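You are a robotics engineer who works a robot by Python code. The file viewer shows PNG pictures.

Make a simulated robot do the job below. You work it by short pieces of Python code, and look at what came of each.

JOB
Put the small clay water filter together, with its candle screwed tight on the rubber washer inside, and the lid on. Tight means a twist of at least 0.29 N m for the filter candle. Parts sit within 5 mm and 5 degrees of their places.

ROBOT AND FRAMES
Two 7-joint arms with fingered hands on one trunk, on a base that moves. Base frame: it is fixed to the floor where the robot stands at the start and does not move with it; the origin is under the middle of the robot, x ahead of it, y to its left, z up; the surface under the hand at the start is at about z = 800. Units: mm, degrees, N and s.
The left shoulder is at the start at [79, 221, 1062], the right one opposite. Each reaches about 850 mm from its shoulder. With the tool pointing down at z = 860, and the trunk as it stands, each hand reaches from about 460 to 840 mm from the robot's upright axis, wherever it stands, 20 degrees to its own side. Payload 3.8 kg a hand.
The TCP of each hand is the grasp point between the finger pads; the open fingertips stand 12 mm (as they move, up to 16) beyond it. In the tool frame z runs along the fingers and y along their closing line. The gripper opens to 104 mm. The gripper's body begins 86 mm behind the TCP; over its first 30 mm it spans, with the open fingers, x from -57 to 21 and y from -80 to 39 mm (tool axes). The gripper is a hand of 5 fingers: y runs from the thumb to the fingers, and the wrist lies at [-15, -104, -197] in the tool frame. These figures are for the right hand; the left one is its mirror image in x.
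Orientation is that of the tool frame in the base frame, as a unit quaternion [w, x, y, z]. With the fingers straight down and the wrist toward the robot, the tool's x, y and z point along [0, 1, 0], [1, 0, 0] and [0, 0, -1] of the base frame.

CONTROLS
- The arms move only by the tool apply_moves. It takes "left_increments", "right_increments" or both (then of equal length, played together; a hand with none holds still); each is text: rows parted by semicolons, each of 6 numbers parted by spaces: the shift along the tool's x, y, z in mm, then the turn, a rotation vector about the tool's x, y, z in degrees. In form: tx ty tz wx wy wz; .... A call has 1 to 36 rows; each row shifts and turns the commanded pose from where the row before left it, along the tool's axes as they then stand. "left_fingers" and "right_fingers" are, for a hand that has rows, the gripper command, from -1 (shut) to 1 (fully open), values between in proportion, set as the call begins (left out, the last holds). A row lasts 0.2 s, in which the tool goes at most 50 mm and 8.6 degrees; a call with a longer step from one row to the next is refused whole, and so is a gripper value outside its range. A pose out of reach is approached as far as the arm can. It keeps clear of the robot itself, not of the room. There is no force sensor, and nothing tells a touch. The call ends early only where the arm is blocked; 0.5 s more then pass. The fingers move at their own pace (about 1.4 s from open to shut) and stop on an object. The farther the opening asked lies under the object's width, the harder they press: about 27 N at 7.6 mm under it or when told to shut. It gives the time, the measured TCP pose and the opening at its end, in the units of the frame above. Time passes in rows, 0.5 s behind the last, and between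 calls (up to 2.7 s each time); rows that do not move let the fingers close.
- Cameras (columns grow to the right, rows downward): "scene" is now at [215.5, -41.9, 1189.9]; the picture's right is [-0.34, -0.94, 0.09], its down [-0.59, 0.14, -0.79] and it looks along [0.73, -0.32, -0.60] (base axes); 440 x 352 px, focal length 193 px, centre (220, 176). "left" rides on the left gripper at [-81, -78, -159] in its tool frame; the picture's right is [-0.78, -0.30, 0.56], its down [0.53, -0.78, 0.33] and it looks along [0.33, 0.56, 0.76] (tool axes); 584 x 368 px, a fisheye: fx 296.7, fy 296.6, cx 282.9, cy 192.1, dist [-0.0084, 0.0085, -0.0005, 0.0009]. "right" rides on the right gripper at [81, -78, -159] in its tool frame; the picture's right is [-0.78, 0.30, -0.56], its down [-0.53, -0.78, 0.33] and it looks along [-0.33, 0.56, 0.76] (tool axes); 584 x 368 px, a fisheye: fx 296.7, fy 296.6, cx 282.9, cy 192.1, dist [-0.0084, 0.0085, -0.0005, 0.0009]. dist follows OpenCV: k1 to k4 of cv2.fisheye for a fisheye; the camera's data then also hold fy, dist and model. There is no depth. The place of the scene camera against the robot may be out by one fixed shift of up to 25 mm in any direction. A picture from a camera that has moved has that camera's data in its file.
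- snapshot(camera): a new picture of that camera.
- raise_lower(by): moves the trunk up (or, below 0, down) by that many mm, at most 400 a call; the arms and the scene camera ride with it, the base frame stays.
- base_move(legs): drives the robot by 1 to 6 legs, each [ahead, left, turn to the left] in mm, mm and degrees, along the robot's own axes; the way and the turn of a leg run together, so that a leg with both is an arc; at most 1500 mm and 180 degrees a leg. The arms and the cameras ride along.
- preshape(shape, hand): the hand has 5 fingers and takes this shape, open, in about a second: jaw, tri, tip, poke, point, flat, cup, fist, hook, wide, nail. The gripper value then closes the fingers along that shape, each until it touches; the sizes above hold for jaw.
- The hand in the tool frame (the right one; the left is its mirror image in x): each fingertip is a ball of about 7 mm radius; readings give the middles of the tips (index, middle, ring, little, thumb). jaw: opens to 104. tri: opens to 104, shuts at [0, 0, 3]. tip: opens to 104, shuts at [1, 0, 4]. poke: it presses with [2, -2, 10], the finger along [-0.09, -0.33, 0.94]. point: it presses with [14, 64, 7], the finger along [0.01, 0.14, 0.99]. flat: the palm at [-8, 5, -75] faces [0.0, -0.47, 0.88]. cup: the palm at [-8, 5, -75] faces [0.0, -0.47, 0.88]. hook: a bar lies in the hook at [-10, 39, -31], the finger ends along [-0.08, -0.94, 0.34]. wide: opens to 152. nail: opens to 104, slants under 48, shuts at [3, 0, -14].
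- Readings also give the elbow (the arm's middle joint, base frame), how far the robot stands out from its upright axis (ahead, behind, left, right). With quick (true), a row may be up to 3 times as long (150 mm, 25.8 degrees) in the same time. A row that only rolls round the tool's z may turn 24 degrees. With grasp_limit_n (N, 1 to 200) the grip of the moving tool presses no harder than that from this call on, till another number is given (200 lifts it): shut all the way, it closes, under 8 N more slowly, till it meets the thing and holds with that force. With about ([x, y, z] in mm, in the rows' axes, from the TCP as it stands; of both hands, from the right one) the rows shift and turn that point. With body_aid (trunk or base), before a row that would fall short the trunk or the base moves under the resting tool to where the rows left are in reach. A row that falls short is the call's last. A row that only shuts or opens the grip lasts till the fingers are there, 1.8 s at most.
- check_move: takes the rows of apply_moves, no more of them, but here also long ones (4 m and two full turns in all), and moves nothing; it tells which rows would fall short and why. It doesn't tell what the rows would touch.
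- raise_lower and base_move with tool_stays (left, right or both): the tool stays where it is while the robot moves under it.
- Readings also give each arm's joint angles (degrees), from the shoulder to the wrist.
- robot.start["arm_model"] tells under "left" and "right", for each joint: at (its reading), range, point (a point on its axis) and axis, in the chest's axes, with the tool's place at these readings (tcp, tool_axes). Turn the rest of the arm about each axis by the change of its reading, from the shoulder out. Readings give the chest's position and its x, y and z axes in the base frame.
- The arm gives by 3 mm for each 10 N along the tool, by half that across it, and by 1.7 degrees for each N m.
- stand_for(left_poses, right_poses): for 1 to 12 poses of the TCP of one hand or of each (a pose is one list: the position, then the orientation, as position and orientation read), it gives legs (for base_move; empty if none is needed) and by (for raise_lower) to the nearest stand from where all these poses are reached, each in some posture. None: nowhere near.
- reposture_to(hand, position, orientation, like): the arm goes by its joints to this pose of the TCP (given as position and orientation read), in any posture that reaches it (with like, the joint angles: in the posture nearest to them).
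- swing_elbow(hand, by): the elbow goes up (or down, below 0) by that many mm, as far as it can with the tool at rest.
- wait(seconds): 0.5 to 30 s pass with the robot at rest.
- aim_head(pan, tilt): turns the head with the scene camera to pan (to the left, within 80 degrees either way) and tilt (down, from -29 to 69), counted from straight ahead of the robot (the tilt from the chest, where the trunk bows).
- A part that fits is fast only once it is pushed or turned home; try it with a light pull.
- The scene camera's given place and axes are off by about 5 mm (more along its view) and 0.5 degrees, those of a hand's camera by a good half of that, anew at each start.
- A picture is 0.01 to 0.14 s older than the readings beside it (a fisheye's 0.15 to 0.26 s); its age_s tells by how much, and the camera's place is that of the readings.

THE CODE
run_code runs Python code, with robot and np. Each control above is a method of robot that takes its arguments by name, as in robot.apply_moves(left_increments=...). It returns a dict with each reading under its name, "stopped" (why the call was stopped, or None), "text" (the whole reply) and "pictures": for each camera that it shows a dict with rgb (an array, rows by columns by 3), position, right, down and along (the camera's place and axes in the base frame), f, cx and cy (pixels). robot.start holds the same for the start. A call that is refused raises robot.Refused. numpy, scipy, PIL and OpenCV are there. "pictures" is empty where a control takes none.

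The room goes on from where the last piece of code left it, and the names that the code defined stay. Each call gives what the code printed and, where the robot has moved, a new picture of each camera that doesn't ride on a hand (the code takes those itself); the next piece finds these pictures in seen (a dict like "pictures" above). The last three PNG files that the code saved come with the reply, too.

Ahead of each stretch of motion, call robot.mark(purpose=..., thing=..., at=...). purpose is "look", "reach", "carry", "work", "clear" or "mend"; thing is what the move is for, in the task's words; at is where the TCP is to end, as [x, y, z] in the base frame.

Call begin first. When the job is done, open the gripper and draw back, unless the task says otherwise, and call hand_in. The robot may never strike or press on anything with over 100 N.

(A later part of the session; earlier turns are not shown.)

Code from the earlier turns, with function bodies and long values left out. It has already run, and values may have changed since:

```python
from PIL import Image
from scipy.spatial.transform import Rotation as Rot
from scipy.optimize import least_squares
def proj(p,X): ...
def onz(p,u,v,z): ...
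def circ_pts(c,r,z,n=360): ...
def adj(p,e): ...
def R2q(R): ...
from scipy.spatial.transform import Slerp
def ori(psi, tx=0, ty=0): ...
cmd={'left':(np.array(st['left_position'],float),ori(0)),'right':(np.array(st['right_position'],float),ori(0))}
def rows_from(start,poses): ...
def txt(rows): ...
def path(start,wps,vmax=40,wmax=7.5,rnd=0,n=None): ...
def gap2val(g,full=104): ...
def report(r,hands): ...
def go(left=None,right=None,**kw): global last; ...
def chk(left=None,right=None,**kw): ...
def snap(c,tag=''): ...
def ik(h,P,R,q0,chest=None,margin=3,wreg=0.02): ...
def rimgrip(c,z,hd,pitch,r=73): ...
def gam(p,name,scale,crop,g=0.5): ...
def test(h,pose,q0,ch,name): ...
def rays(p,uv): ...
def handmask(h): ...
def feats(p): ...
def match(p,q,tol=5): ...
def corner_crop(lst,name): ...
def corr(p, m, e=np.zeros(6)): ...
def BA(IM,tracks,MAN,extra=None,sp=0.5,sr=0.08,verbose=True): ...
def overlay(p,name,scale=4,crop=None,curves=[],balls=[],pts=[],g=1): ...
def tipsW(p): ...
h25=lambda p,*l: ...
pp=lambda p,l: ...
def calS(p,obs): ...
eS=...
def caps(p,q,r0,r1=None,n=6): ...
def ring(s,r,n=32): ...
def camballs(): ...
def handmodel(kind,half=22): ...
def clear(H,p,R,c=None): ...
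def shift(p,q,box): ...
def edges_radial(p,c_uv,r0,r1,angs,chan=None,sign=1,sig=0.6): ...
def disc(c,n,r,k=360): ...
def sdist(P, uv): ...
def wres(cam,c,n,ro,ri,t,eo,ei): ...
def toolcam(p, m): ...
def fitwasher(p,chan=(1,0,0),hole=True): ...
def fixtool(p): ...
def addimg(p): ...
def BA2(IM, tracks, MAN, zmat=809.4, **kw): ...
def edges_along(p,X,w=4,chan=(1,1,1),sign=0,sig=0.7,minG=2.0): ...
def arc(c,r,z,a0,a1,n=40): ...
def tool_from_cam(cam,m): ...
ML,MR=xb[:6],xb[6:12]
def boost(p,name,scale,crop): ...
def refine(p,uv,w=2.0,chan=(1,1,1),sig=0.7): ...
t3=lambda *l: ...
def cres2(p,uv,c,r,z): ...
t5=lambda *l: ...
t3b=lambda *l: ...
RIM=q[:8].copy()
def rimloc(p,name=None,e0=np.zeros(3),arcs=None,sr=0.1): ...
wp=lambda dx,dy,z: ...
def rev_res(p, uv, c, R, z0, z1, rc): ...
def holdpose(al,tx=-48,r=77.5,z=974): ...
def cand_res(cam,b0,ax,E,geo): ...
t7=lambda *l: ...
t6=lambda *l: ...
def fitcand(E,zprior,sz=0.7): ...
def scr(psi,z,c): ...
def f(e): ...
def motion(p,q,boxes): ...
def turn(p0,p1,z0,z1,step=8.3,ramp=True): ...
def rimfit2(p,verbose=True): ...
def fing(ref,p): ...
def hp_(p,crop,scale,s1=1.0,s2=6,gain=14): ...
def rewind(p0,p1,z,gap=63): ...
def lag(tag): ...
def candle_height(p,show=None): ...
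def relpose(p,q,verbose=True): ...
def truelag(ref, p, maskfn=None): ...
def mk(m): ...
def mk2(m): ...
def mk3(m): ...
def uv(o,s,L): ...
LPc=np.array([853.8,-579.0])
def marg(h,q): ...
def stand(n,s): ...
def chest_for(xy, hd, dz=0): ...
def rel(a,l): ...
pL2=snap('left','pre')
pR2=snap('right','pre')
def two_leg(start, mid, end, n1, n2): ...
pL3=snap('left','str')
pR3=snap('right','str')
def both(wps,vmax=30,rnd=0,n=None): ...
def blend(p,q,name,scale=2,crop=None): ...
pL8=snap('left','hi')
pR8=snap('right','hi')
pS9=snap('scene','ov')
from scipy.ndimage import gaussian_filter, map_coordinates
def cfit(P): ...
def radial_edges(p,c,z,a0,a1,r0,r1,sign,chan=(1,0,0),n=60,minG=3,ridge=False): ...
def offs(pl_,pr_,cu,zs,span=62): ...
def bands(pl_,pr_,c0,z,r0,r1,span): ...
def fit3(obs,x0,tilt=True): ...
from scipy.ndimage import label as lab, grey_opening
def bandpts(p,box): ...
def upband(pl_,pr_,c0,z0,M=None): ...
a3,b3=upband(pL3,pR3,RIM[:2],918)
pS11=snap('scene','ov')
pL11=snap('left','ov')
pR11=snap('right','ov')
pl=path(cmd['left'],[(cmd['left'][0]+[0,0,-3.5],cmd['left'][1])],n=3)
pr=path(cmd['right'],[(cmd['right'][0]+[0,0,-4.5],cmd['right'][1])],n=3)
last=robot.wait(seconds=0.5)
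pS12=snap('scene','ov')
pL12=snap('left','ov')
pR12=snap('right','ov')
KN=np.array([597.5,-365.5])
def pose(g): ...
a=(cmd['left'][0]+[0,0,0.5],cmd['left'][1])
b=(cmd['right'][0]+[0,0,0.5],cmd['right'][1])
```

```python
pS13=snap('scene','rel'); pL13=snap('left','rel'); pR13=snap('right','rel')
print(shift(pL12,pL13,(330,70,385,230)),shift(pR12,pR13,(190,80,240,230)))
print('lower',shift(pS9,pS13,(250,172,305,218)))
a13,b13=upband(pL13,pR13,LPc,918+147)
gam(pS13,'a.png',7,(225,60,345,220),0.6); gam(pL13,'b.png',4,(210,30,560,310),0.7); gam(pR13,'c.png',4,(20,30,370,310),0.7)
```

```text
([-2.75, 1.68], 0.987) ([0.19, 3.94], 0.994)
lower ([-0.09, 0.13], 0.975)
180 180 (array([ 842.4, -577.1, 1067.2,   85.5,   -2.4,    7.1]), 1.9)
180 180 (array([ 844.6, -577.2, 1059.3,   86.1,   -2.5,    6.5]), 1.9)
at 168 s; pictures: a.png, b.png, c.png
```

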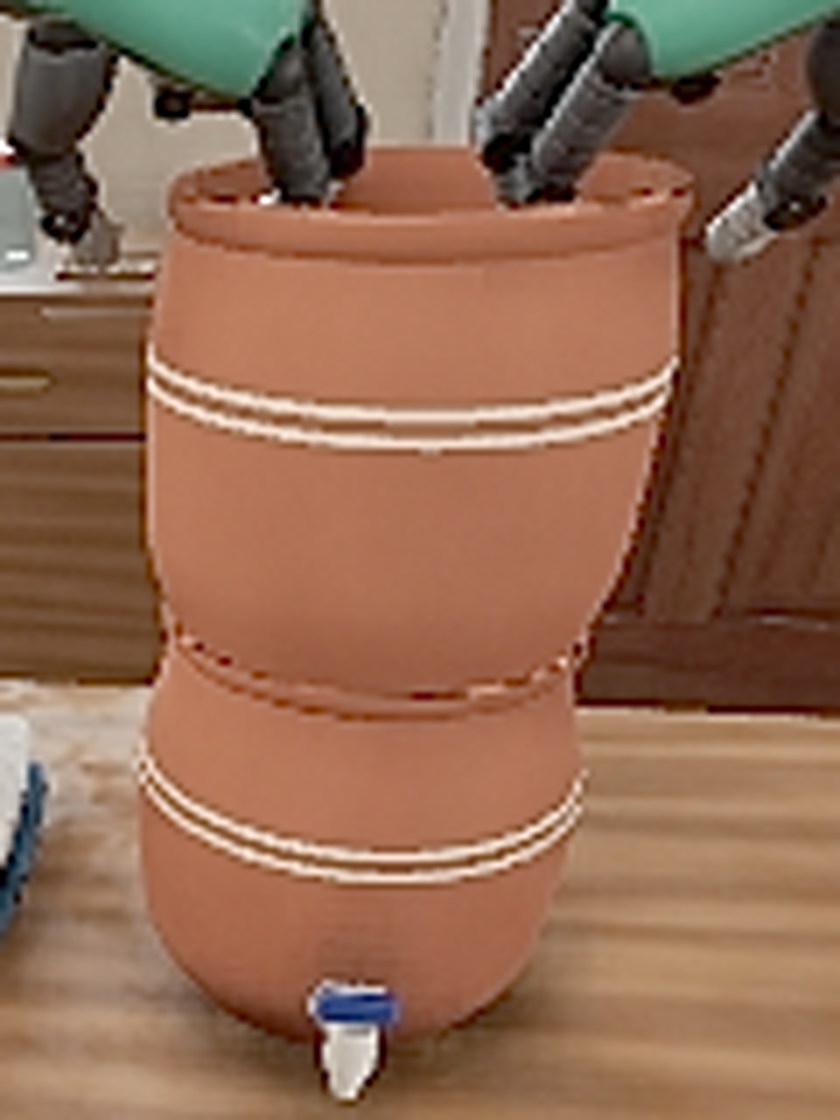

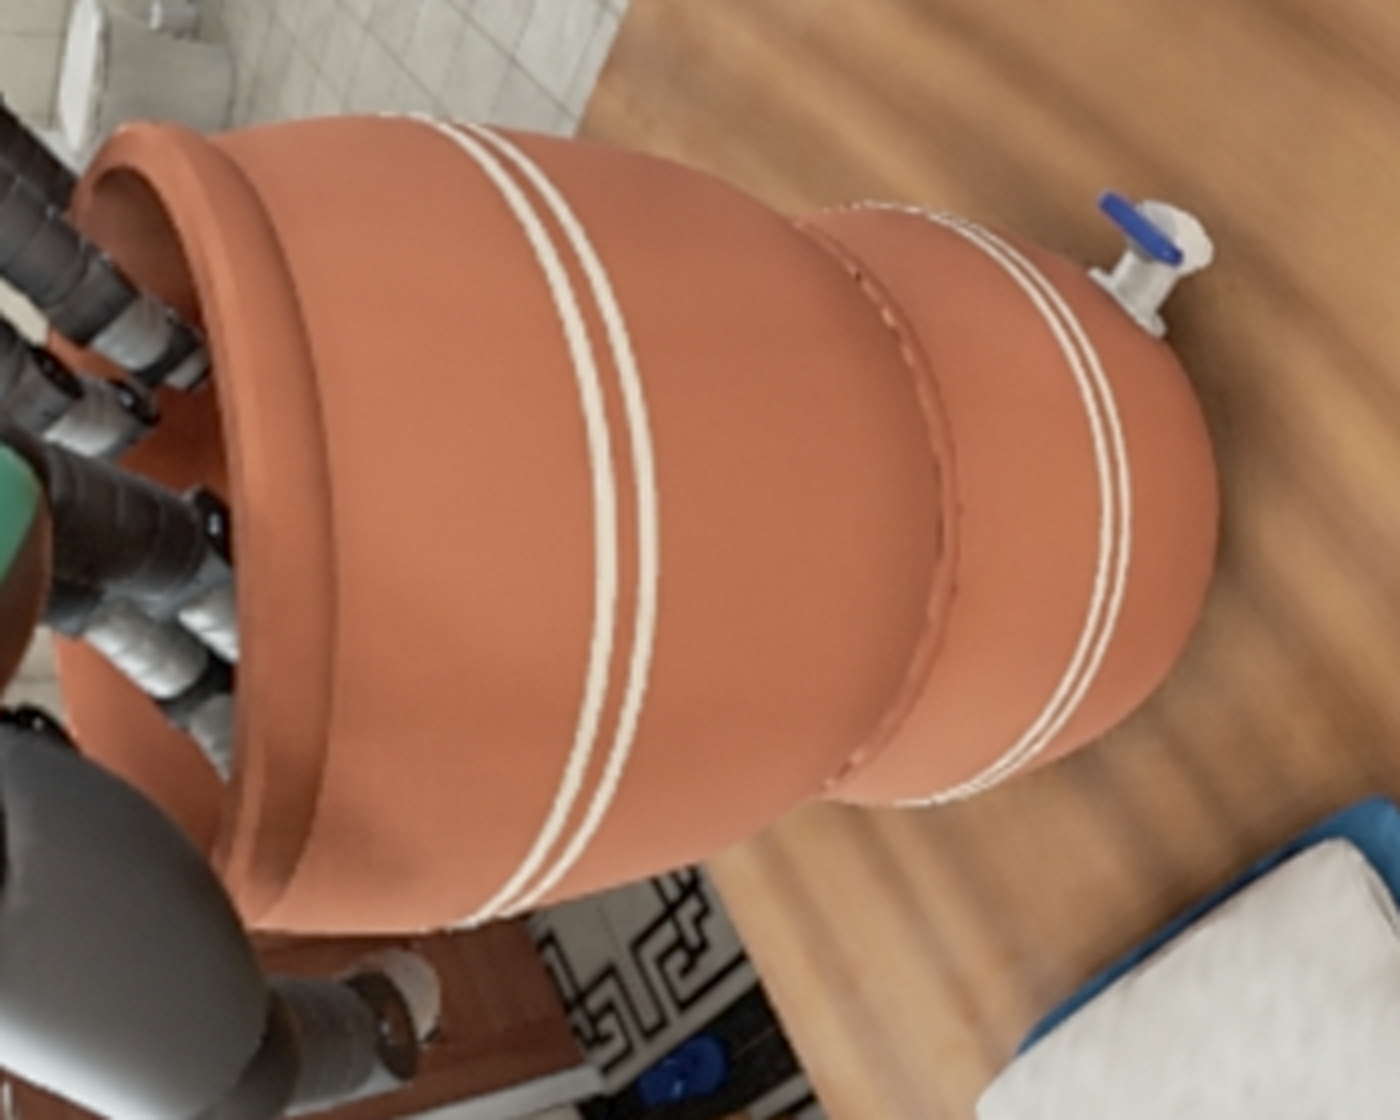

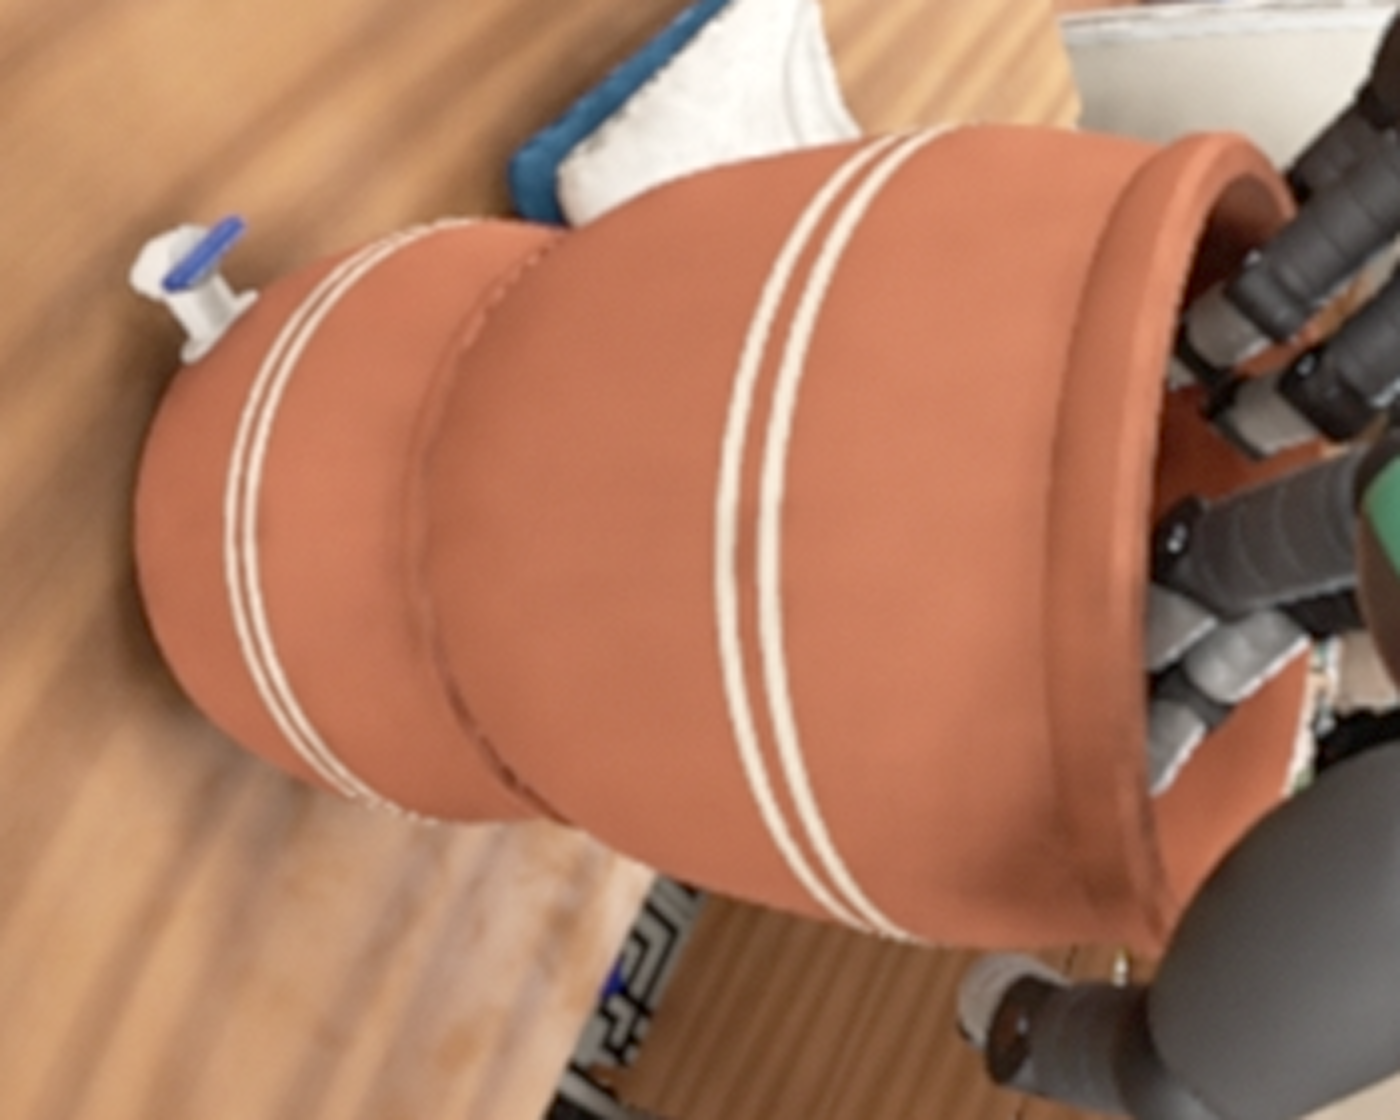

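```python
def polar(p,c,z,a0,a1,r0,r1,sa=6,sr=12):
    A=np.radians(np.arange(a0,a1,1/sa)); Rr=np.arange(r0,r1,1/sr); AA,RR=np.meshgrid(A,Rr)
    Q=proj(p,np.c_[(c[0]+RR*np.cos(AA)).ravel(),(c[1]+RR*np.sin(AA)).ravel(),np.full(AA.size,z)])
    return map_coordinates(p['rgb'].astype(float).mean(2),[Q[:,1]-.5,Q[:,0]-.5],order=3).reshape(AA.shape)
def stretch(a): lo_,hi_=np.percentile(a,[2,90]); return np.uint8(np.clip((a-lo_)/(hi_-lo_),0,1)*255)
ims=[]
for p,M in ((pL13,ML),(pR13,MR)):
    q=corr(p,M); v=q['position'][:2]-LPc; az=np.degrees(np.arctan2(v[1],v[0])); print(az)
    ims.append(stretch(polar(q,(855.2,-578.2),970,az-85,az+85,64,92)))
Image.fromarray(np.vstack([i[:,:1020] for i in ims])).save('a.png')
def lowband(p,box):
    b=p['rgb'][:,:,2].astype(float); top=b-grey_opening(b,size=(1,15)); x0,y0,x1,y1=box; A=[]
    for y in range(y0,y1):
        row=top[y,x0:x1]; k=row.argmax()
        if row[k]>40 and 8<k<len(row)-9:
            w=np.clip(row[k-8:k+9]-0.25*row[k],0,None); A.append((x0+k-8+0.5+(w*np.arange(17)).sum()/w.sum(),y+.5))
    return np.array(A)
def lateral(q,uv,z,c0):
    P=np.array([onz(q,u,v,z) for u,v in uv]); f=cfit(P); v=q['position'][:2]-c0; d=np.linalg.norm(v); t=np.array([-v[1],v[0]])/d
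    return t,((f[0]-c0)@t)*d/np.linalg.norm(f[0]-q['position'][:2]),f
def axis_xy(obs,z,c0):
    o=[lateral(q,uv,z,c0) for q,uv in obs]; print('   ',[(np.round(k[2][0],1).tolist(),round(k[2][1],1),round(k[2][2],2),k[2][3]) for k in o])
    return c0+np.linalg.solve(np.array([k[0] for k in o]),[k[1] for k in o])
qL,qR=corr(pL13,ML),corr(pR13,MR)
loL=lowband(pL13,(440,98,500,212)); loR=lowband(pR13,(66,102,125,220))
print('lower band',axis_xy([(qL,loL),(qR,loR)],905,LPc))
print('upper band',axis_xy([(qL,(a13[0]+a13[1])/2),(qR,(b13[0]+b13[1])/2)],1062,LPc))
print('standing upper band',axis_xy([(corr(pL3,ML),(a3[0]+a3[1])/2),(corr(pR3,MR),(b3[0]+b3[1])/2)],916,RIM[:2]),RIM[:2])
```

```text
127.54588989411715
-145.81054590967582
    [([855.4, -575.9], np.float64(86.5), np.float64(0.15), np.int64(107)), ([861.8, -575.9], np.float64(88.7), np.float64(0.17), np.int64(102))]
lower band [ 857.6 -578.7]
    [([854.3, -576.6], np.float64(87.4), np.float64(0.07), np.int64(180)), ([864.9, -572.0], np.float64(90.5), np.float64(0.06), np.int64(180))]
upper band [ 855.6 -578.2]
    [([614.5, -171.4], np.float64(87.2), np.float64(0.07), np.int64(182)), ([625.0, -167.5], np.float64(90.6), np.float64(0.06), np.int64(180))]
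standing upper band [ 616.2 -173.6] [ 613.4 -169.9]
at 168 s; pictures: a.png
```

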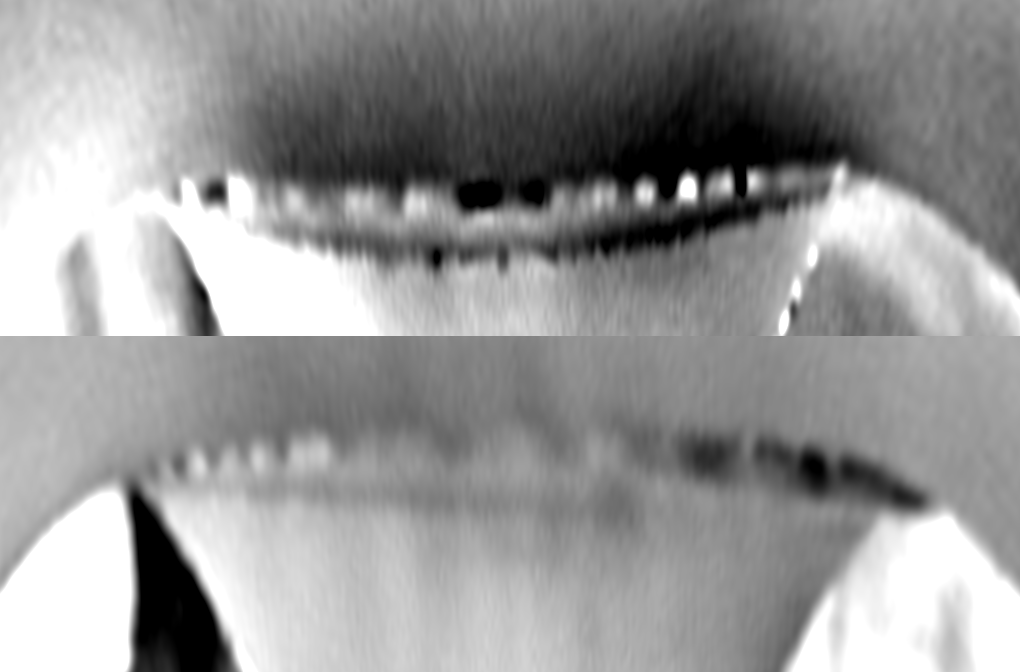

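```python
UP=np.array([853.3,-576.6])
def Rk(hd,pitch): return rimgrip((0,0),0,hd,pitch)[1][1]
h9=np.radians(-9); fw=np.array([np.cos(h9),np.sin(h9),0]); lat=np.array([-np.sin(h9),np.cos(h9),0])
for hd0,hd1,pit in [(-22,-22,40),(-15,-30,40),(-22,-22,43),(-25,-25,45)]:
    w=[(cmd['right'][0]+[0,0,55],cmd['right'][1]),(np.array([715,-600,1160.]),cmd['right'][1]),(np.r_[KN,925],Rk(hd0,pit)),(np.r_[KN,861],Rk(hd0,pit)),(np.r_[KN,925],Rk(hd0,pit)),(np.array([690,-480,1190.]),Rk(hd1,pit)),(np.r_[UP,1192],Rk(hd1,pit)),(np.r_[UP,1155],Rk(hd1,pit))]
    r=robot.check_move(right_increments=txt(rows_from(cmd['right'],w))); print(hd0,hd1,pit,r['text'].split('\n')[0])
    ch=(np.array(last['chest position']),np.array(last['chest axes']).T); q0=np.array(last['right_joint angles'])
    for k in (3,6):
        q,e=ik('right',*w[k],q0,ch); print('   ',np.round(q),round(e,1))
```

```text
-22 -22 40 every row is in reach
    [ 68.  10. -73. 121.  17. -86.  -0.] 0.0
    [119.  10. -53.  48.  72. -76. -54.] 0.0
-15 -30 40 every row is in reach
    [ 66.  13. -70. 122.  22. -81.  -8.] 0.0
    [119.   9. -55.  50.  66. -77. -44.] 0.0
-22 -22 43 every row is in reach
    [ 68.  10. -74. 122.  14. -86.  -0.] 0.0
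    [117.  11. -53.  53.  70. -75. -52.] 0.0
-25 -25 45 every row is in reach
    [ 69.   9. -77. 121.  10. -89.   2.] 0.0
    [116.  12. -54.  57.  66. -74. -48.] 0.0
at 168 s; pictures: scene
```

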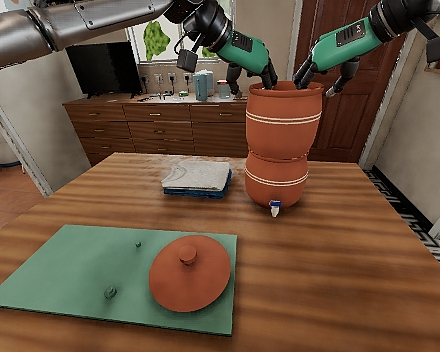

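```python
RK=Rk(-12,40)
def spline(start,wps,n,hold=0.0):
    # smooth path through waypoints: polyline, corners rounded, eased speed; the turn is spread over the later part
    P=np.array([start[0]]+[w[0] for w in wps],float); S=np.r_[0,np.cumsum(np.linalg.norm(np.diff(P,axis=0),axis=1))]
    t=np.arange(1,n+1)/n; s=(t*t*(3-2*t))*S[-1]; f=lambda x:np.array([np.interp(x,S,P[:,k]) for k in range(3)])
    sl=Slerp(S,Rot.from_matrix(np.array([start[1]]+[w[1] for w in wps]))); out=[]
    for x in s:
        h=min(22,x,S[-1]-x); out.append((np.mean([f(x+d) for d in np.linspace(-h,h,11)],axis=0),sl(min(x,S[-1])).as_matrix()))
    return out
cl,cr=cmd['left'],cmd['right']
pl=spline(cl,[(cl[0]+[0,0,58],cl[1]),(cl[0]+[0,0,58]+70*lat-15*fw,cl[1]),(cl[0]+[0,0,12]+155*lat-45*fw,cl[1])],15)
pr=spline(cr,[(cr[0]+[0,0,58],cr[1]),(np.array([712,-622,1159.]),cr[1]),(np.array([622,-440,975.]),RK),(np.r_[KN,915]-8*fw,RK)],21)
print(np.round([p for p,_ in pr])); print(np.round([p for p,_ in pl]))
print(max(np.linalg.norm(a[0]-b[0]) for a,b in zip(pr[:-1],pr[1:])))
r=chk(left=pl+[pl[-1]]*6,right=pr)
```

```text
[[ 842. -649. 1104.]
 [ 842. -649. 1115.]
 [ 842. -649. 1132.]
 [ 838. -648. 1150.]
 [ 819. -645. 1159.]
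 [ 789. -638. 1159.]
 [ 755. -631. 1159.]
 [ 721. -622. 1157.]
 [ 701. -601. 1137.]
 [ 688. -574. 1110.]
 [ 675. -547. 1083.]
 [ 662. -520. 1056.]
 [ 649. -495. 1030.]
 [ 637. -470. 1005.]
 [ 625. -447.  982.]
 [ 615. -425.  963.]
 [ 607. -404.  947.]
 [ 600. -388.  933.]
 [ 594. -375.  924.]
 [ 591. -367.  917.]
 [ 590. -364.  915.]]
[[ 865. -500. 1104.]
 [ 865. -500. 1112.]
 [ 865. -500. 1125.]
 [ 865. -499. 1141.]
 [ 864. -493. 1154.]
 [ 863. -476. 1159.]
 [ 862. -454. 1159.]
 [ 860. -431. 1157.]
 [ 857. -411. 1150.]
 [ 854. -392. 1140.]
 [ 851. -375. 1131.]
 [ 848. -360. 1124.]
 [ 846. -349. 1118.]
 [ 845. -342. 1114.]
 [ 844. -339. 1113.]]
40.45965129352387
every row is in reach
left fingertips at the last pose, as now bent (base frame): [[834.0, -363.0, 1104.0], [848.0, -365.0, 1115.0], [827.0, -329.0, 1172.0], [832.0, -329.0, 1183.0], [849.0, -312.0, 1110.0]]
right fingertips at the last pose, as now bent (base frame): [[590.0, -337.0, 905.0], [604.0, -339.0, 917.0], [572.0, -366.0, 972.0], [575.0, -369.0, 985.0], [586.0, -389.0, 912.0]]
at 168 s; pictures: scene
```

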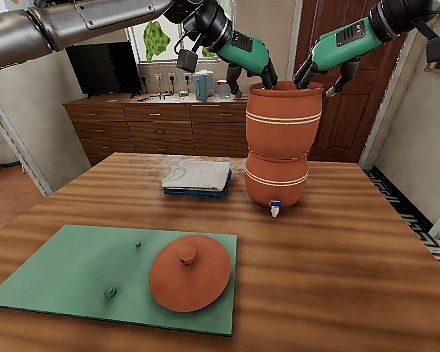

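```python
robot.mark(purpose="reach",thing="lid",at=[597,-365,861])
r=go(left=pl,right=pr)
last=robot.preshape(shape='tip',hand='right'); print(last['text'])
```

```text
t 172.6 stopped None chest [187.7, -439.0, 1071.9] base [144.8, -435.2, -9.0]
left [ 841.9 -337.9 1113.5] err [-2.5  1.5  0.7] rot err(base) [-0.25, 0.02, 0.03] gap 38.0 
  tips [[-9.7, 25.3, 4.3], [8.8, 26.0, 4.2], [26.2, -7.3, -55.5], [35.6, -8.2, -62.1], [-0.2, -27.8, 3.2]] 
  q [130.5, 47.9, -94.0, 74.1, 122.8, -61.3, -78.1] elbow [478.1, -61.5, 1158.3]
right [ 588.7 -365.3  912.4] err [-0.9 -1.1 -2.6] rot err(base) [-0.25, -0.3, 0.2] gap 37.2 
  tips [[8.4, 25.5, 3.8], [-8.9, 26.0, 3.9], [-25.1, -7.1, -55.2], [-36.5, -8.5, -62.0], [-0.1, -25.9, 2.9]] 
  q [84.9, 16.1, -74.5, 124.6, 36.5, -78.2, 0.7] elbow [455.2, -755.4, 975.6]
clock: 173.5
left_position: [841.9, -337.9, 1113.4]
left_orientation: [0.025, 0.937, -0.073, 0.34]
left_finger_gap: 38.0
left_shape: tri
left_fingertips: [[-9.7, 25.3, 4.3], [8.8, 26.0, 4.2], [26.2, -7.3, -55.5], [35.6, -8.2, -62.1], [-0.2, -27.8, 3.2]]
left_joint angles: [130.5, 47.9, -94.0, 74.1, 122.8, -61.3, -78.2]
left_elbow: [478.1, -61.5, 1158.3]
right_position: [588.7, -365.5, 912.6]
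right_orientation: [0.343, 0.096, 0.934, -0.037]
right_finger_gap: 96.9
right_shape: tip
right_fingertips: [[1.0, 57.3, 1.5], [-9.5, -4.6, -44.9], [-25.1, -7.1, -55.2], [-36.5, -8.5, -62.0], [0.0, -59.4, 1.6]]
right_joint angles: [84.9, 16.2, -74.5, 124.6, 36.5, -78.2, 0.7]
right_elbow: [455.2, -755.4, 975.6]
trunk travel left (down, up): [-150.0, 306.0]
robot x, y, heading: [144.8, -435.1, -9.0]
stands out: [694.0, 390.0, 484.0, 357.0]
chest position: [187.7, -439.0, 1071.9]
chest axes: [[0.9594, -0.145, -0.2421], [0.1494, 0.9888, -0.0001], [0.2393, -0.0361, 0.9703]]
head pan, tilt: [12.0, 17.9]
at 174 s; pictures: scene
```

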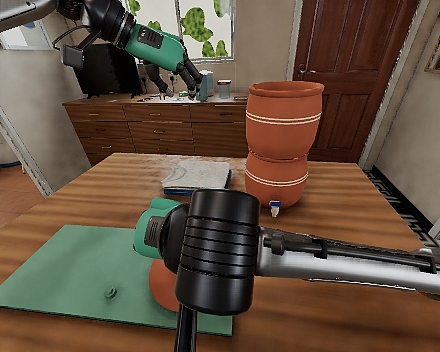

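```python
pS14=snap('scene','kn'); pL14=snap('left','kn'); pR14=snap('right','kn')
print(pR14['tips'],pR14['tool'][0])
cv=[circ_pts(KN,15.7,866,30),circ_pts(KN,15.7,857,30),circ_pts(KN,81,825,72)]
overlay(corr(pR14,MR),'a.png',3,(60,0,480,368),curves=cv,balls=[(t,6) for t in tipsW(pR14)[[0,4]]],g=0.8)
overlay(adj(pS14,eS),'b.png',3,None,curves=cv+[circ_pts(UP,81.5,1117.5,60)],balls=[(t,6) for t in tipsW(pR14)[[0,4]]],g=0.8)
overlay(corr(pL14,ML),'c.png',3,(120,0,584,300),curves=[circ_pts(UP,72.3,1118.3,60),circ_pts(UP,81.5,1117.5,60)],g=0.8)
```

```text
[[  1.   57.3   1.5]
 [ -9.5  -4.6 -44.9]
 [-25.1  -7.1 -55.2]
 [-36.5  -8.5 -62. ]
 [  0.  -59.4   1.6]] [ 588.7 -365.5  912.6]
at 177 s; pictures: a.png, b.png, c.png
```

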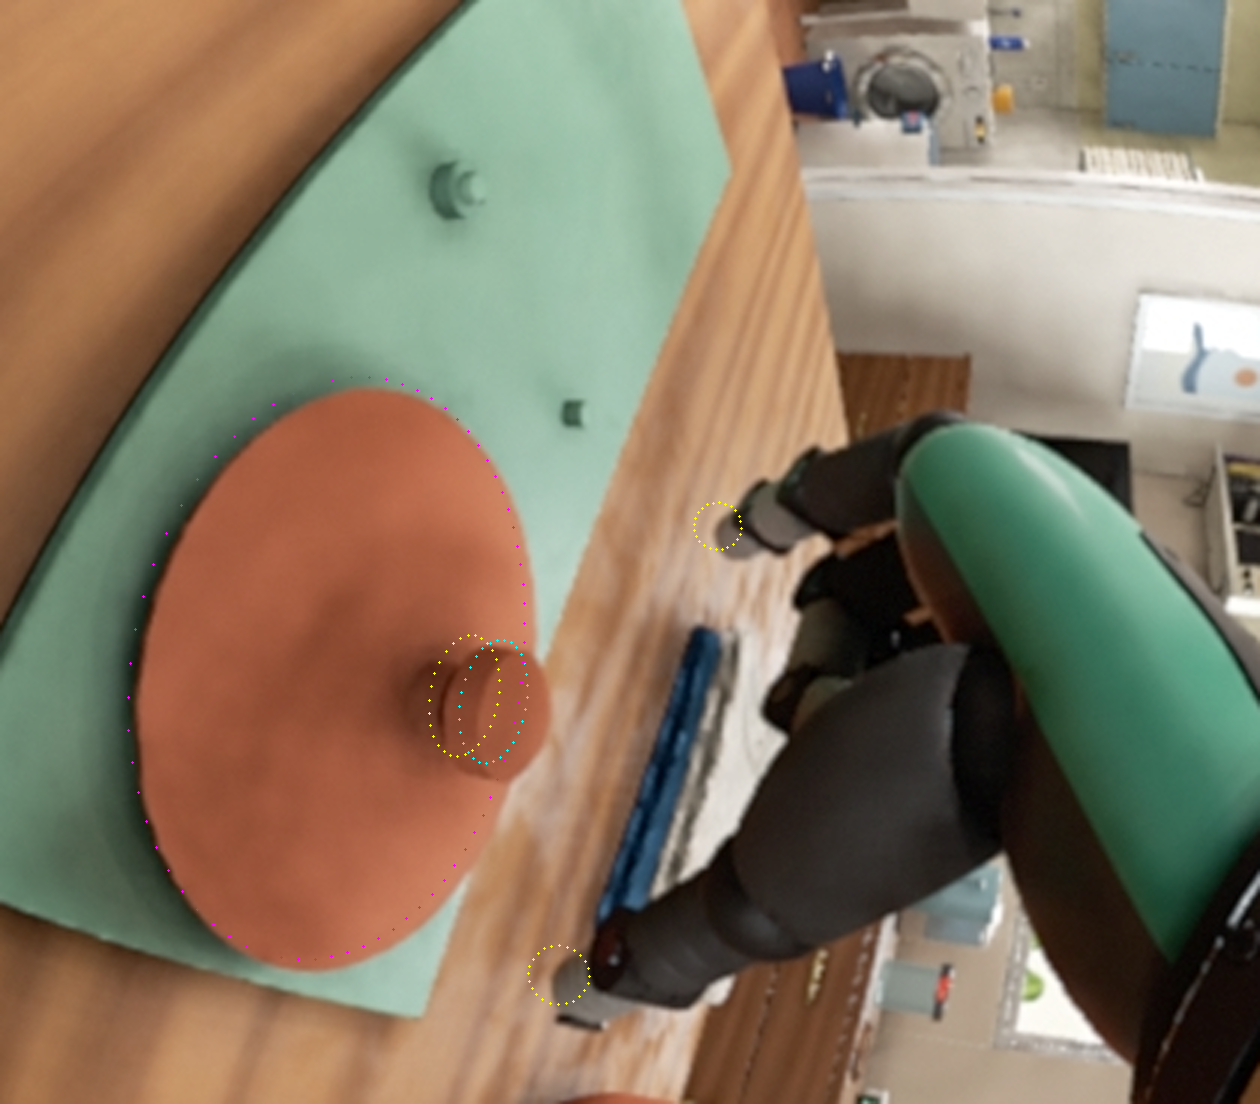

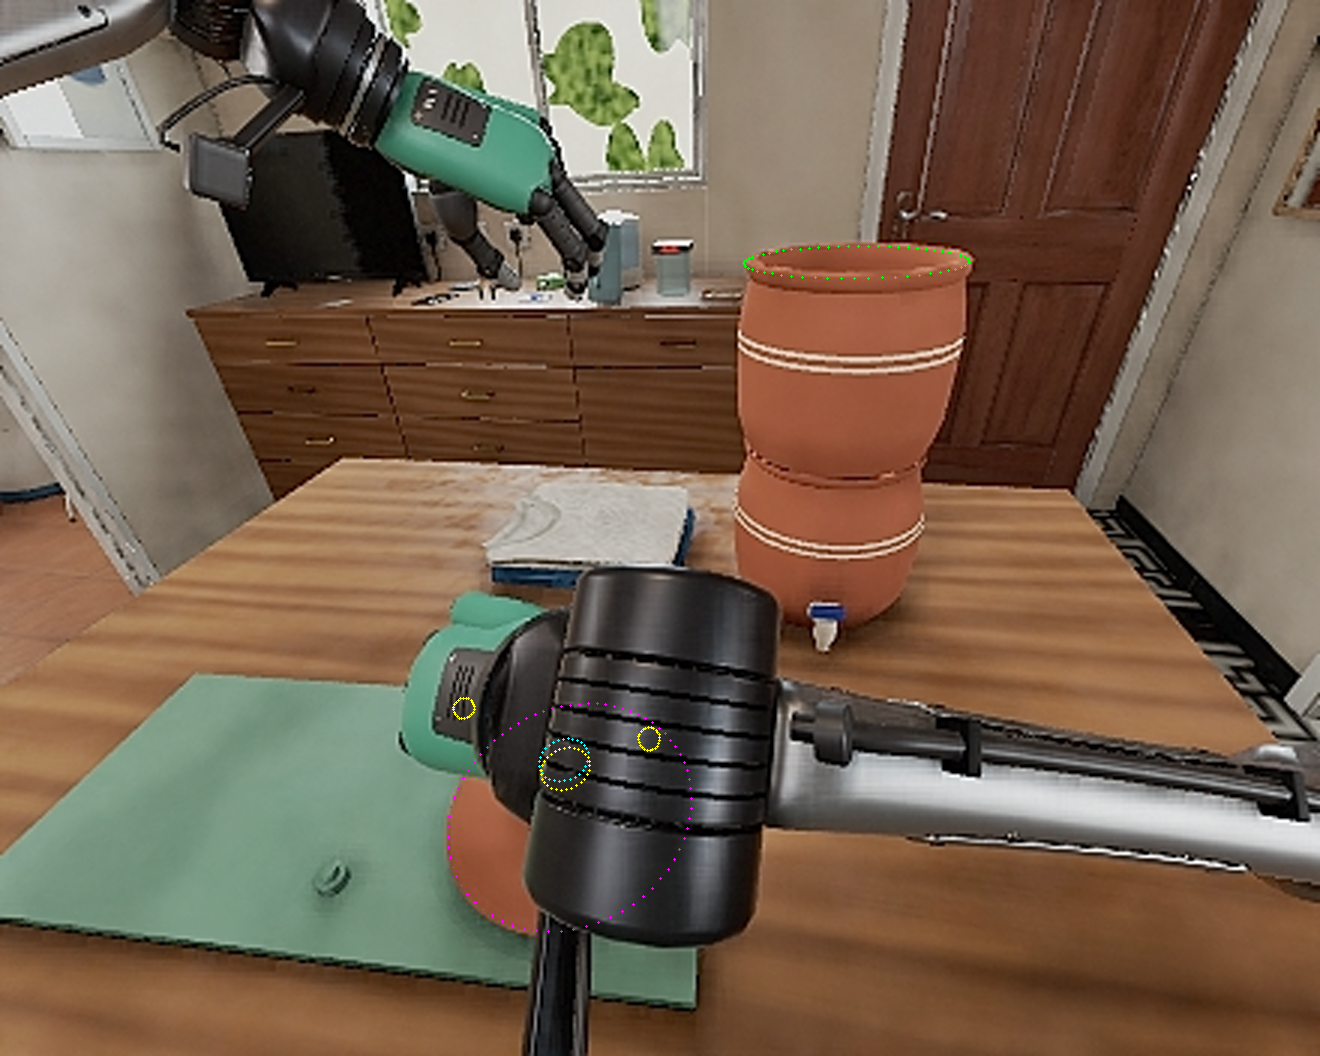

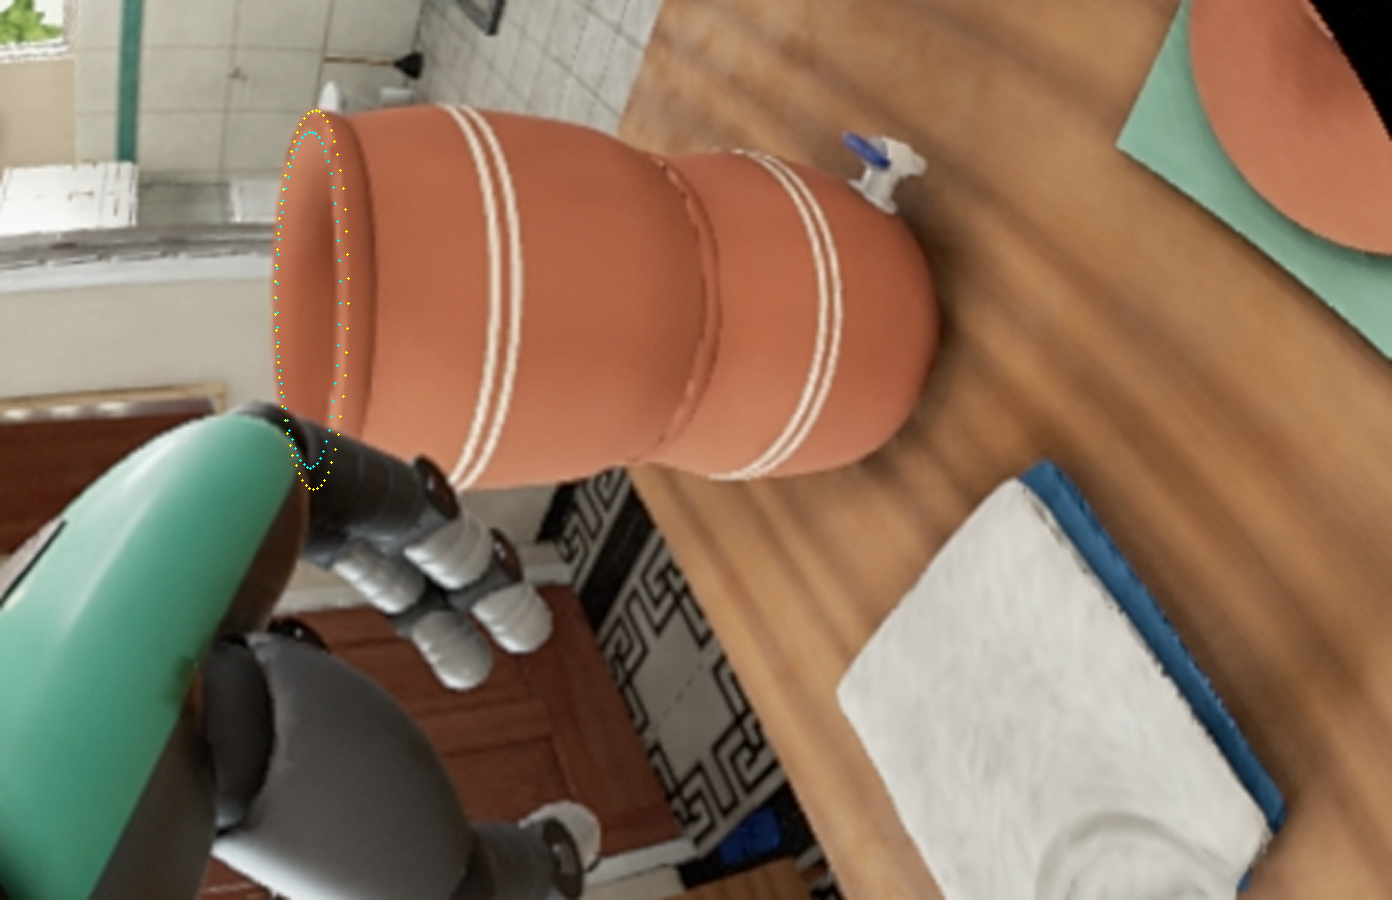

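```python
def lidedges(p,M,w=7):
    q=corr(p,M); X=circ_pts(KN,81,825,120); P=proj(q,X); ctr=proj(q,[*KN,825])[0]; rgb=p['rgb'].astype(float); g=gaussian_filter(rgb[...,0]-rgb[...,1],0.6); out=[]; rr=np.arange(-w,w,0.1)
    for i in range(120):
        t=P[(i+1)%120]-P[i-1]; n=np.array([t[1],-t[0]])/np.linalg.norm(t); n*=np.sign(n@(P[i]-ctr)); Q=P[i]+np.outer(rr,n)
        if Q.min()<2 or Q[:,0].max()>g.shape[1]-2 or Q[:,1].max()>g.shape[0]-2: continue
        v=map_coordinates(g,[Q[:,1]-.5,Q[:,0]-.5],order=3)
        if v[:10].mean()>45 and v[-10:].mean()<-10:
            k=np.argmin(np.gradient(v)); 
            if 5<k<len(rr)-6: out.append(Q[k])
    return np.array(out)
shots=[(pL2,'L'),(pL8,'L'),(pR2,'R'),(pR3,'R'),(pR8,'R'),(pR14,'R')]
E=[lidedges(p,ML if s=='L' else MR) for p,s in shots]; print([len(e) for e in E])
KT={0:np.array([(365+u/14,85+v/14) for u,v in [(205,370),(232,440),(290,482),(360,491),(440,470),(510,415),(555,340),(545,250),(480,196),(380,190),(280,232)]]),
    2:np.array([(80+u/12,235+v/12) for u,v in [(480,238),(400,280),(335,370),(316,470),(325,570),(370,645),(645,370),(655,450)]]),
    5:np.array([(60+u/3,v/3) for u,v in [(550,705),(543,745),(520,773),(540,662),(479,720),(486,680)]])}
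tipobs=[(pR14,0,(60+739/3,537/3)),(pR14,4,(60+583/3,988/3))]
def camk(i,x): p,s=shots[i]; return corr(p,ML if s=='L' else x[:6],x[14+6*i:20+6*i])
def resid(x):
    out=[]; c_=x[6:8]
    for i in range(len(shots)):
        q=camk(i,x)
        if len(E[i]): out.append(sdist(proj(q,circ_pts(c_,x[9],x[8],360)),E[i])/0.5/np.sqrt(max(len(E[i])/15,1)))
        if i in KT: out.append(sdist(proj(q,circ_pts(c_,x[11],x[10],120)),KT[i])/0.6)
        out.append(x[14+6*i:20+6*i]/[.8,.8,.8,.12,.12,.12])
    e3=x[14+6*len(shots):]; out.append(e3/[.8,.8,.8,.12,.12,.12]); qb=corr(pL3,ML,e3)
    for k in (0,1):
        C=circ_pts(RIM[:2],x[13],x[12]+4-8*k,360)
        out.append(sdist(proj(qb,C),a3[k][::12])/0.4); out.append(sdist(proj(camk(3,x),C),b3[1-k][::12])/0.4)
    for p,k,uv_ in tipobs: out.append((proj(corr(p,x[:6]),tipsW(p)[k])[0]-uv_)/1.5)
    out.append(x[:6]/[4,4,4,.5,.5,.5]); return np.concatenate(out)
x0=np.r_[MR,KN,825,81,866,15.7,916,86,np.zeros(6*len(shots)+6)]
s=least_squares(resid,x0,loss='soft_l1',x_scale=np.r_[[1,1,1,.2,.2,.2],np.ones(8),np.tile([1,1,1,.2,.2,.2],len(shots)+1)],max_nfev=25)
print(np.round(MR,2),np.round(s.x[:14],2),np.sqrt(np.mean(s.fun**2))); print(np.round(s.x[14:].reshape(-1,6),2))
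XB=s.x
cv=[circ_pts(XB[6:8],XB[11],XB[10],30),circ_pts(XB[6:8],XB[11],XB[10]-10,30),circ_pts(XB[6:8],XB[9],XB[8],72)]
overlay(camk(5,XB),'a.png',6,(170,160,330,350),curves=cv,balls=[(t,6) for t in tipsW(pR14)[[0,4]]],g=0.9)
```

```text
[49, 43, 107, 55, 59, 93]
[-1.9 -4.3 -0.8  0.2  0.5  0. ] [   2.9   -0.8    0.7    0.6    0.6    0.1  598.5 -364.9  821.6   82.2
  866.1   16.8  916.8   86.6] 0.3089028061791547
[[-0.4  0.1 -0.6  0.1  0.1 -0. ]
 [ 0.3 -0.7  0.2 -0.1 -0.1  0. ]
 [ 0.5  0.5  0.1  0.  -0.1  0. ]
 [-0.3  1.1 -0.1  0.   0.   0.1]
 [ 0.6  0.1  0.   0.  -0.1 -0. ]
 [-0.9 -0.   0.6 -0.   0.1  0. ]
 [ 0.1  0.  -0.2  0.  -0.   0. ]]
at 177 s; pictures: a.png
```

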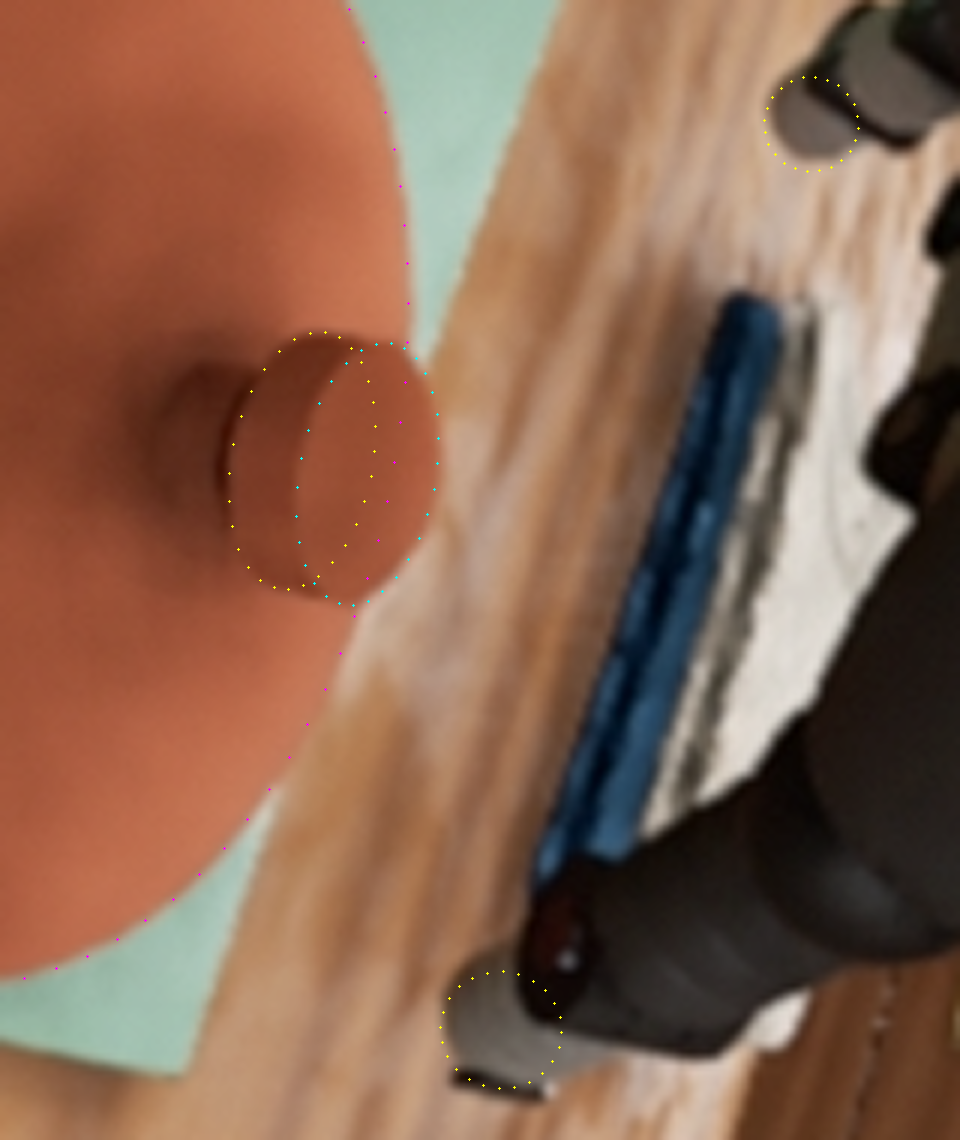

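```python
MR_old=MR.copy(); MR=XB[:6].copy(); KN=XB[6:8].copy()
tipmid=np.array([0.5,0,3.5]); eR=np.array([-1.6,-1.1,-2.0])
tg=np.r_[KN,860.5]-RK@tipmid-eR; print(tg)
pr=path(cmd['right'],[(tg,RK)],vmax=11)
r=go(right=pr,right_fingers=gap2val(50))
last=robot.wait(seconds=0.5); report(last,['right'])
pR15=snap('right','kn')
print(tipsW(pR15)[[0,4]], tipsW(pR15)[[0,4]].mean(0)-np.r_[KN,861])
overlay(corr(pR15,MR),'a.png',6,(200,130,360,330),curves=cv,balls=[(t,6) for t in tipsW(pR15)[[0,4]]],g=0.8)
```

```text
[ 598.3 -363.4  865.5]
t 181.3 stopped None chest [187.7, -439.0, 1071.9] base [144.8, -435.1, -9.0]
right [ 597.9 -361.8  864.4] err [-0.4  1.6 -1.1] rot err(base) [-0.25, -0.3, 0.2] gap 50.1 
  tips [[0.0, 32.0, 4.0], [-9.0, -3.8, -46.8], [-25.1, -7.1, -55.2], [-36.5, -8.5, -62.0], [-0.1, -33.6, 3.1]] 
  q [80.3, 17.5, -79.4, 122.3, 29.7, -72.8, 0.7] elbow [445.9, -758.6, 955.1]
t 181.8 stopped None chest [187.7, -439.0, 1071.9] base [144.8, -435.1, -9.0]
right [ 597.9 -361.9  864.4] err [-0.4  1.5 -1.1] rot err(base) [-0.25, -0.3, 0.2] gap 50.1 
  tips [[0.0, 32.0, 4.0], [-9.0, -3.8, -46.8], [-25.1, -7.1, -55.2], [-36.5, -8.5, -62.0], [-0.1, -33.6, 3.1]] 
  q [80.3, 17.5, -79.4, 122.3, 29.7, -72.7, 0.7] elbow [445.9, -758.6, 955.1]
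[[ 607.  -331.1  861.2]
 [ 593.1 -395.2  862.2]] [1.5 1.7 0.7]
at 182 s; pictures: scene, a.png
```

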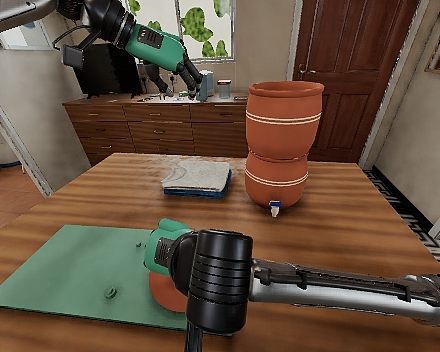

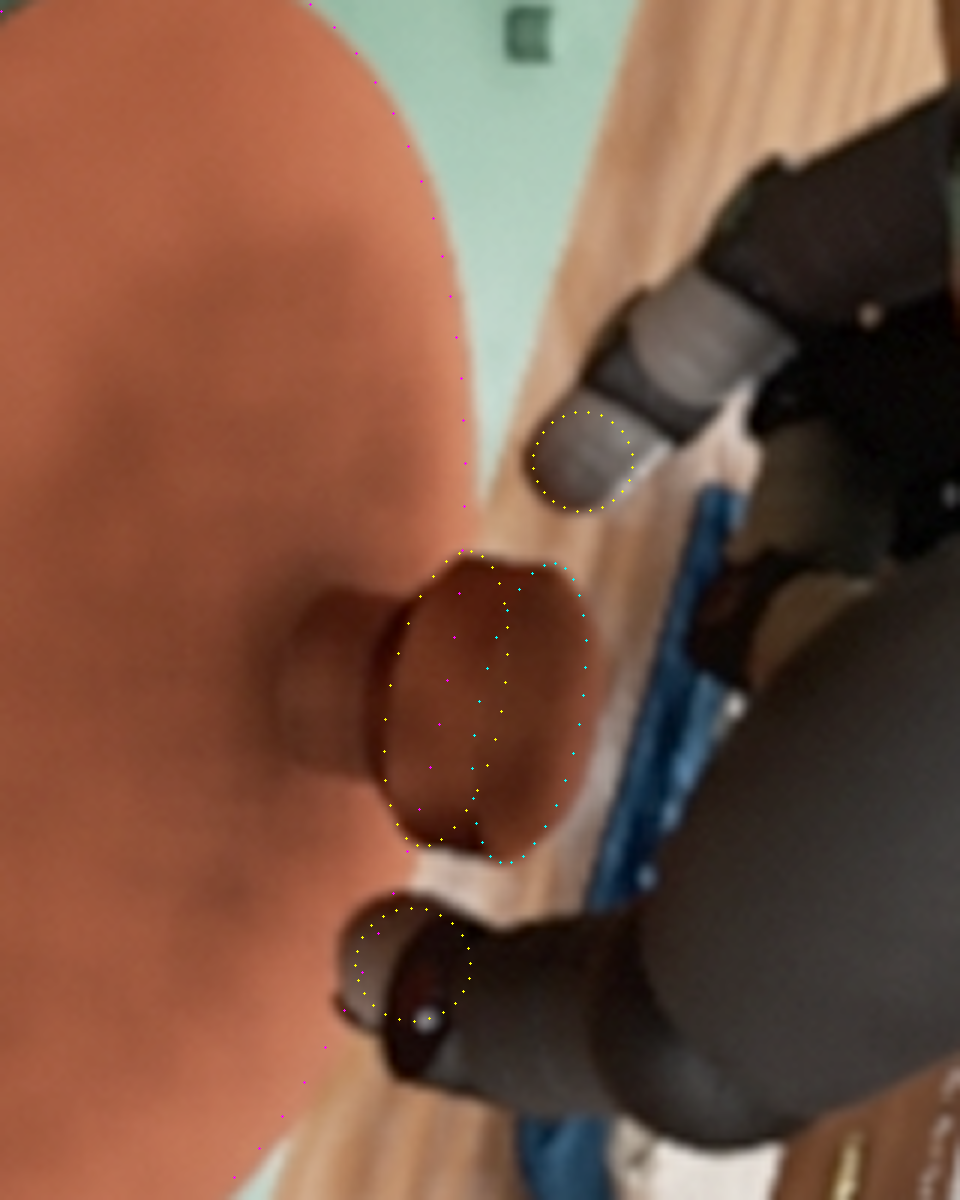

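```python
t=(cmd['right'][0]+[-1.2,-1.5,0.3],RK)
r=go(right=[t]*5,right_fingers=-1,grasp_limit_n=18)
last=robot.wait(seconds=0.5); report(last,['right'])
pR16=snap('right','kn')
print(tipsW(pR16)[[0,4]], tipsW(pR16)[[0,4]].mean(0)-np.r_[KN,861])
overlay(corr(pR16,MR),'a.png',4,(70,100,380,350),curves=cv,balls=[(t,6) for t in tipsW(pR16)[[0,4]]],g=0.8)
```

```text
t 183.3 stopped None chest [187.9, -439.1, 1071.9] base [144.8, -435.2, -9.0]
right [ 597.4 -363.3  864.6] err [ 0.3  1.6 -1.2] rot err(base) [-0.25, -0.3, 0.2] gap 28.2 
  tips [[1.2, 19.9, 4.6], [-8.8, -3.8, -50.0], [-25.2, -6.9, -57.2], [-36.3, -8.2, -62.5], [1.0, -22.0, 3.1]] 
  q [80.3, 17.8, -79.3, 122.7, 29.8, -72.9, 0.7] elbow [444.9, -763.9, 954.7]
t 183.8 stopped None chest [187.8, -439.1, 1071.9] base [144.8, -435.1, -9.0]
right [ 598.1 -364.5  866.4] err [1.  0.4 0.6] rot err(base) [-0.09, -0.47, 0.01] gap 27.1 
  tips [[2.8, 19.5, 3.9], [-8.7, -3.9, -54.2], [-24.9, -7.5, -61.7], [-35.4, -6.8, -67.3], [2.7, -22.4, 2.4]] 
  q [80.3, 17.8, -79.2, 122.7, 29.6, -72.9, 0.9] elbow [444.9, -763.9, 954.7]
[[ 602.5 -345.5  861.6]
 [ 593.  -386.3  862.8]] [-0.8 -1.   1.2]
at 184 s; pictures: scene, a.png
```

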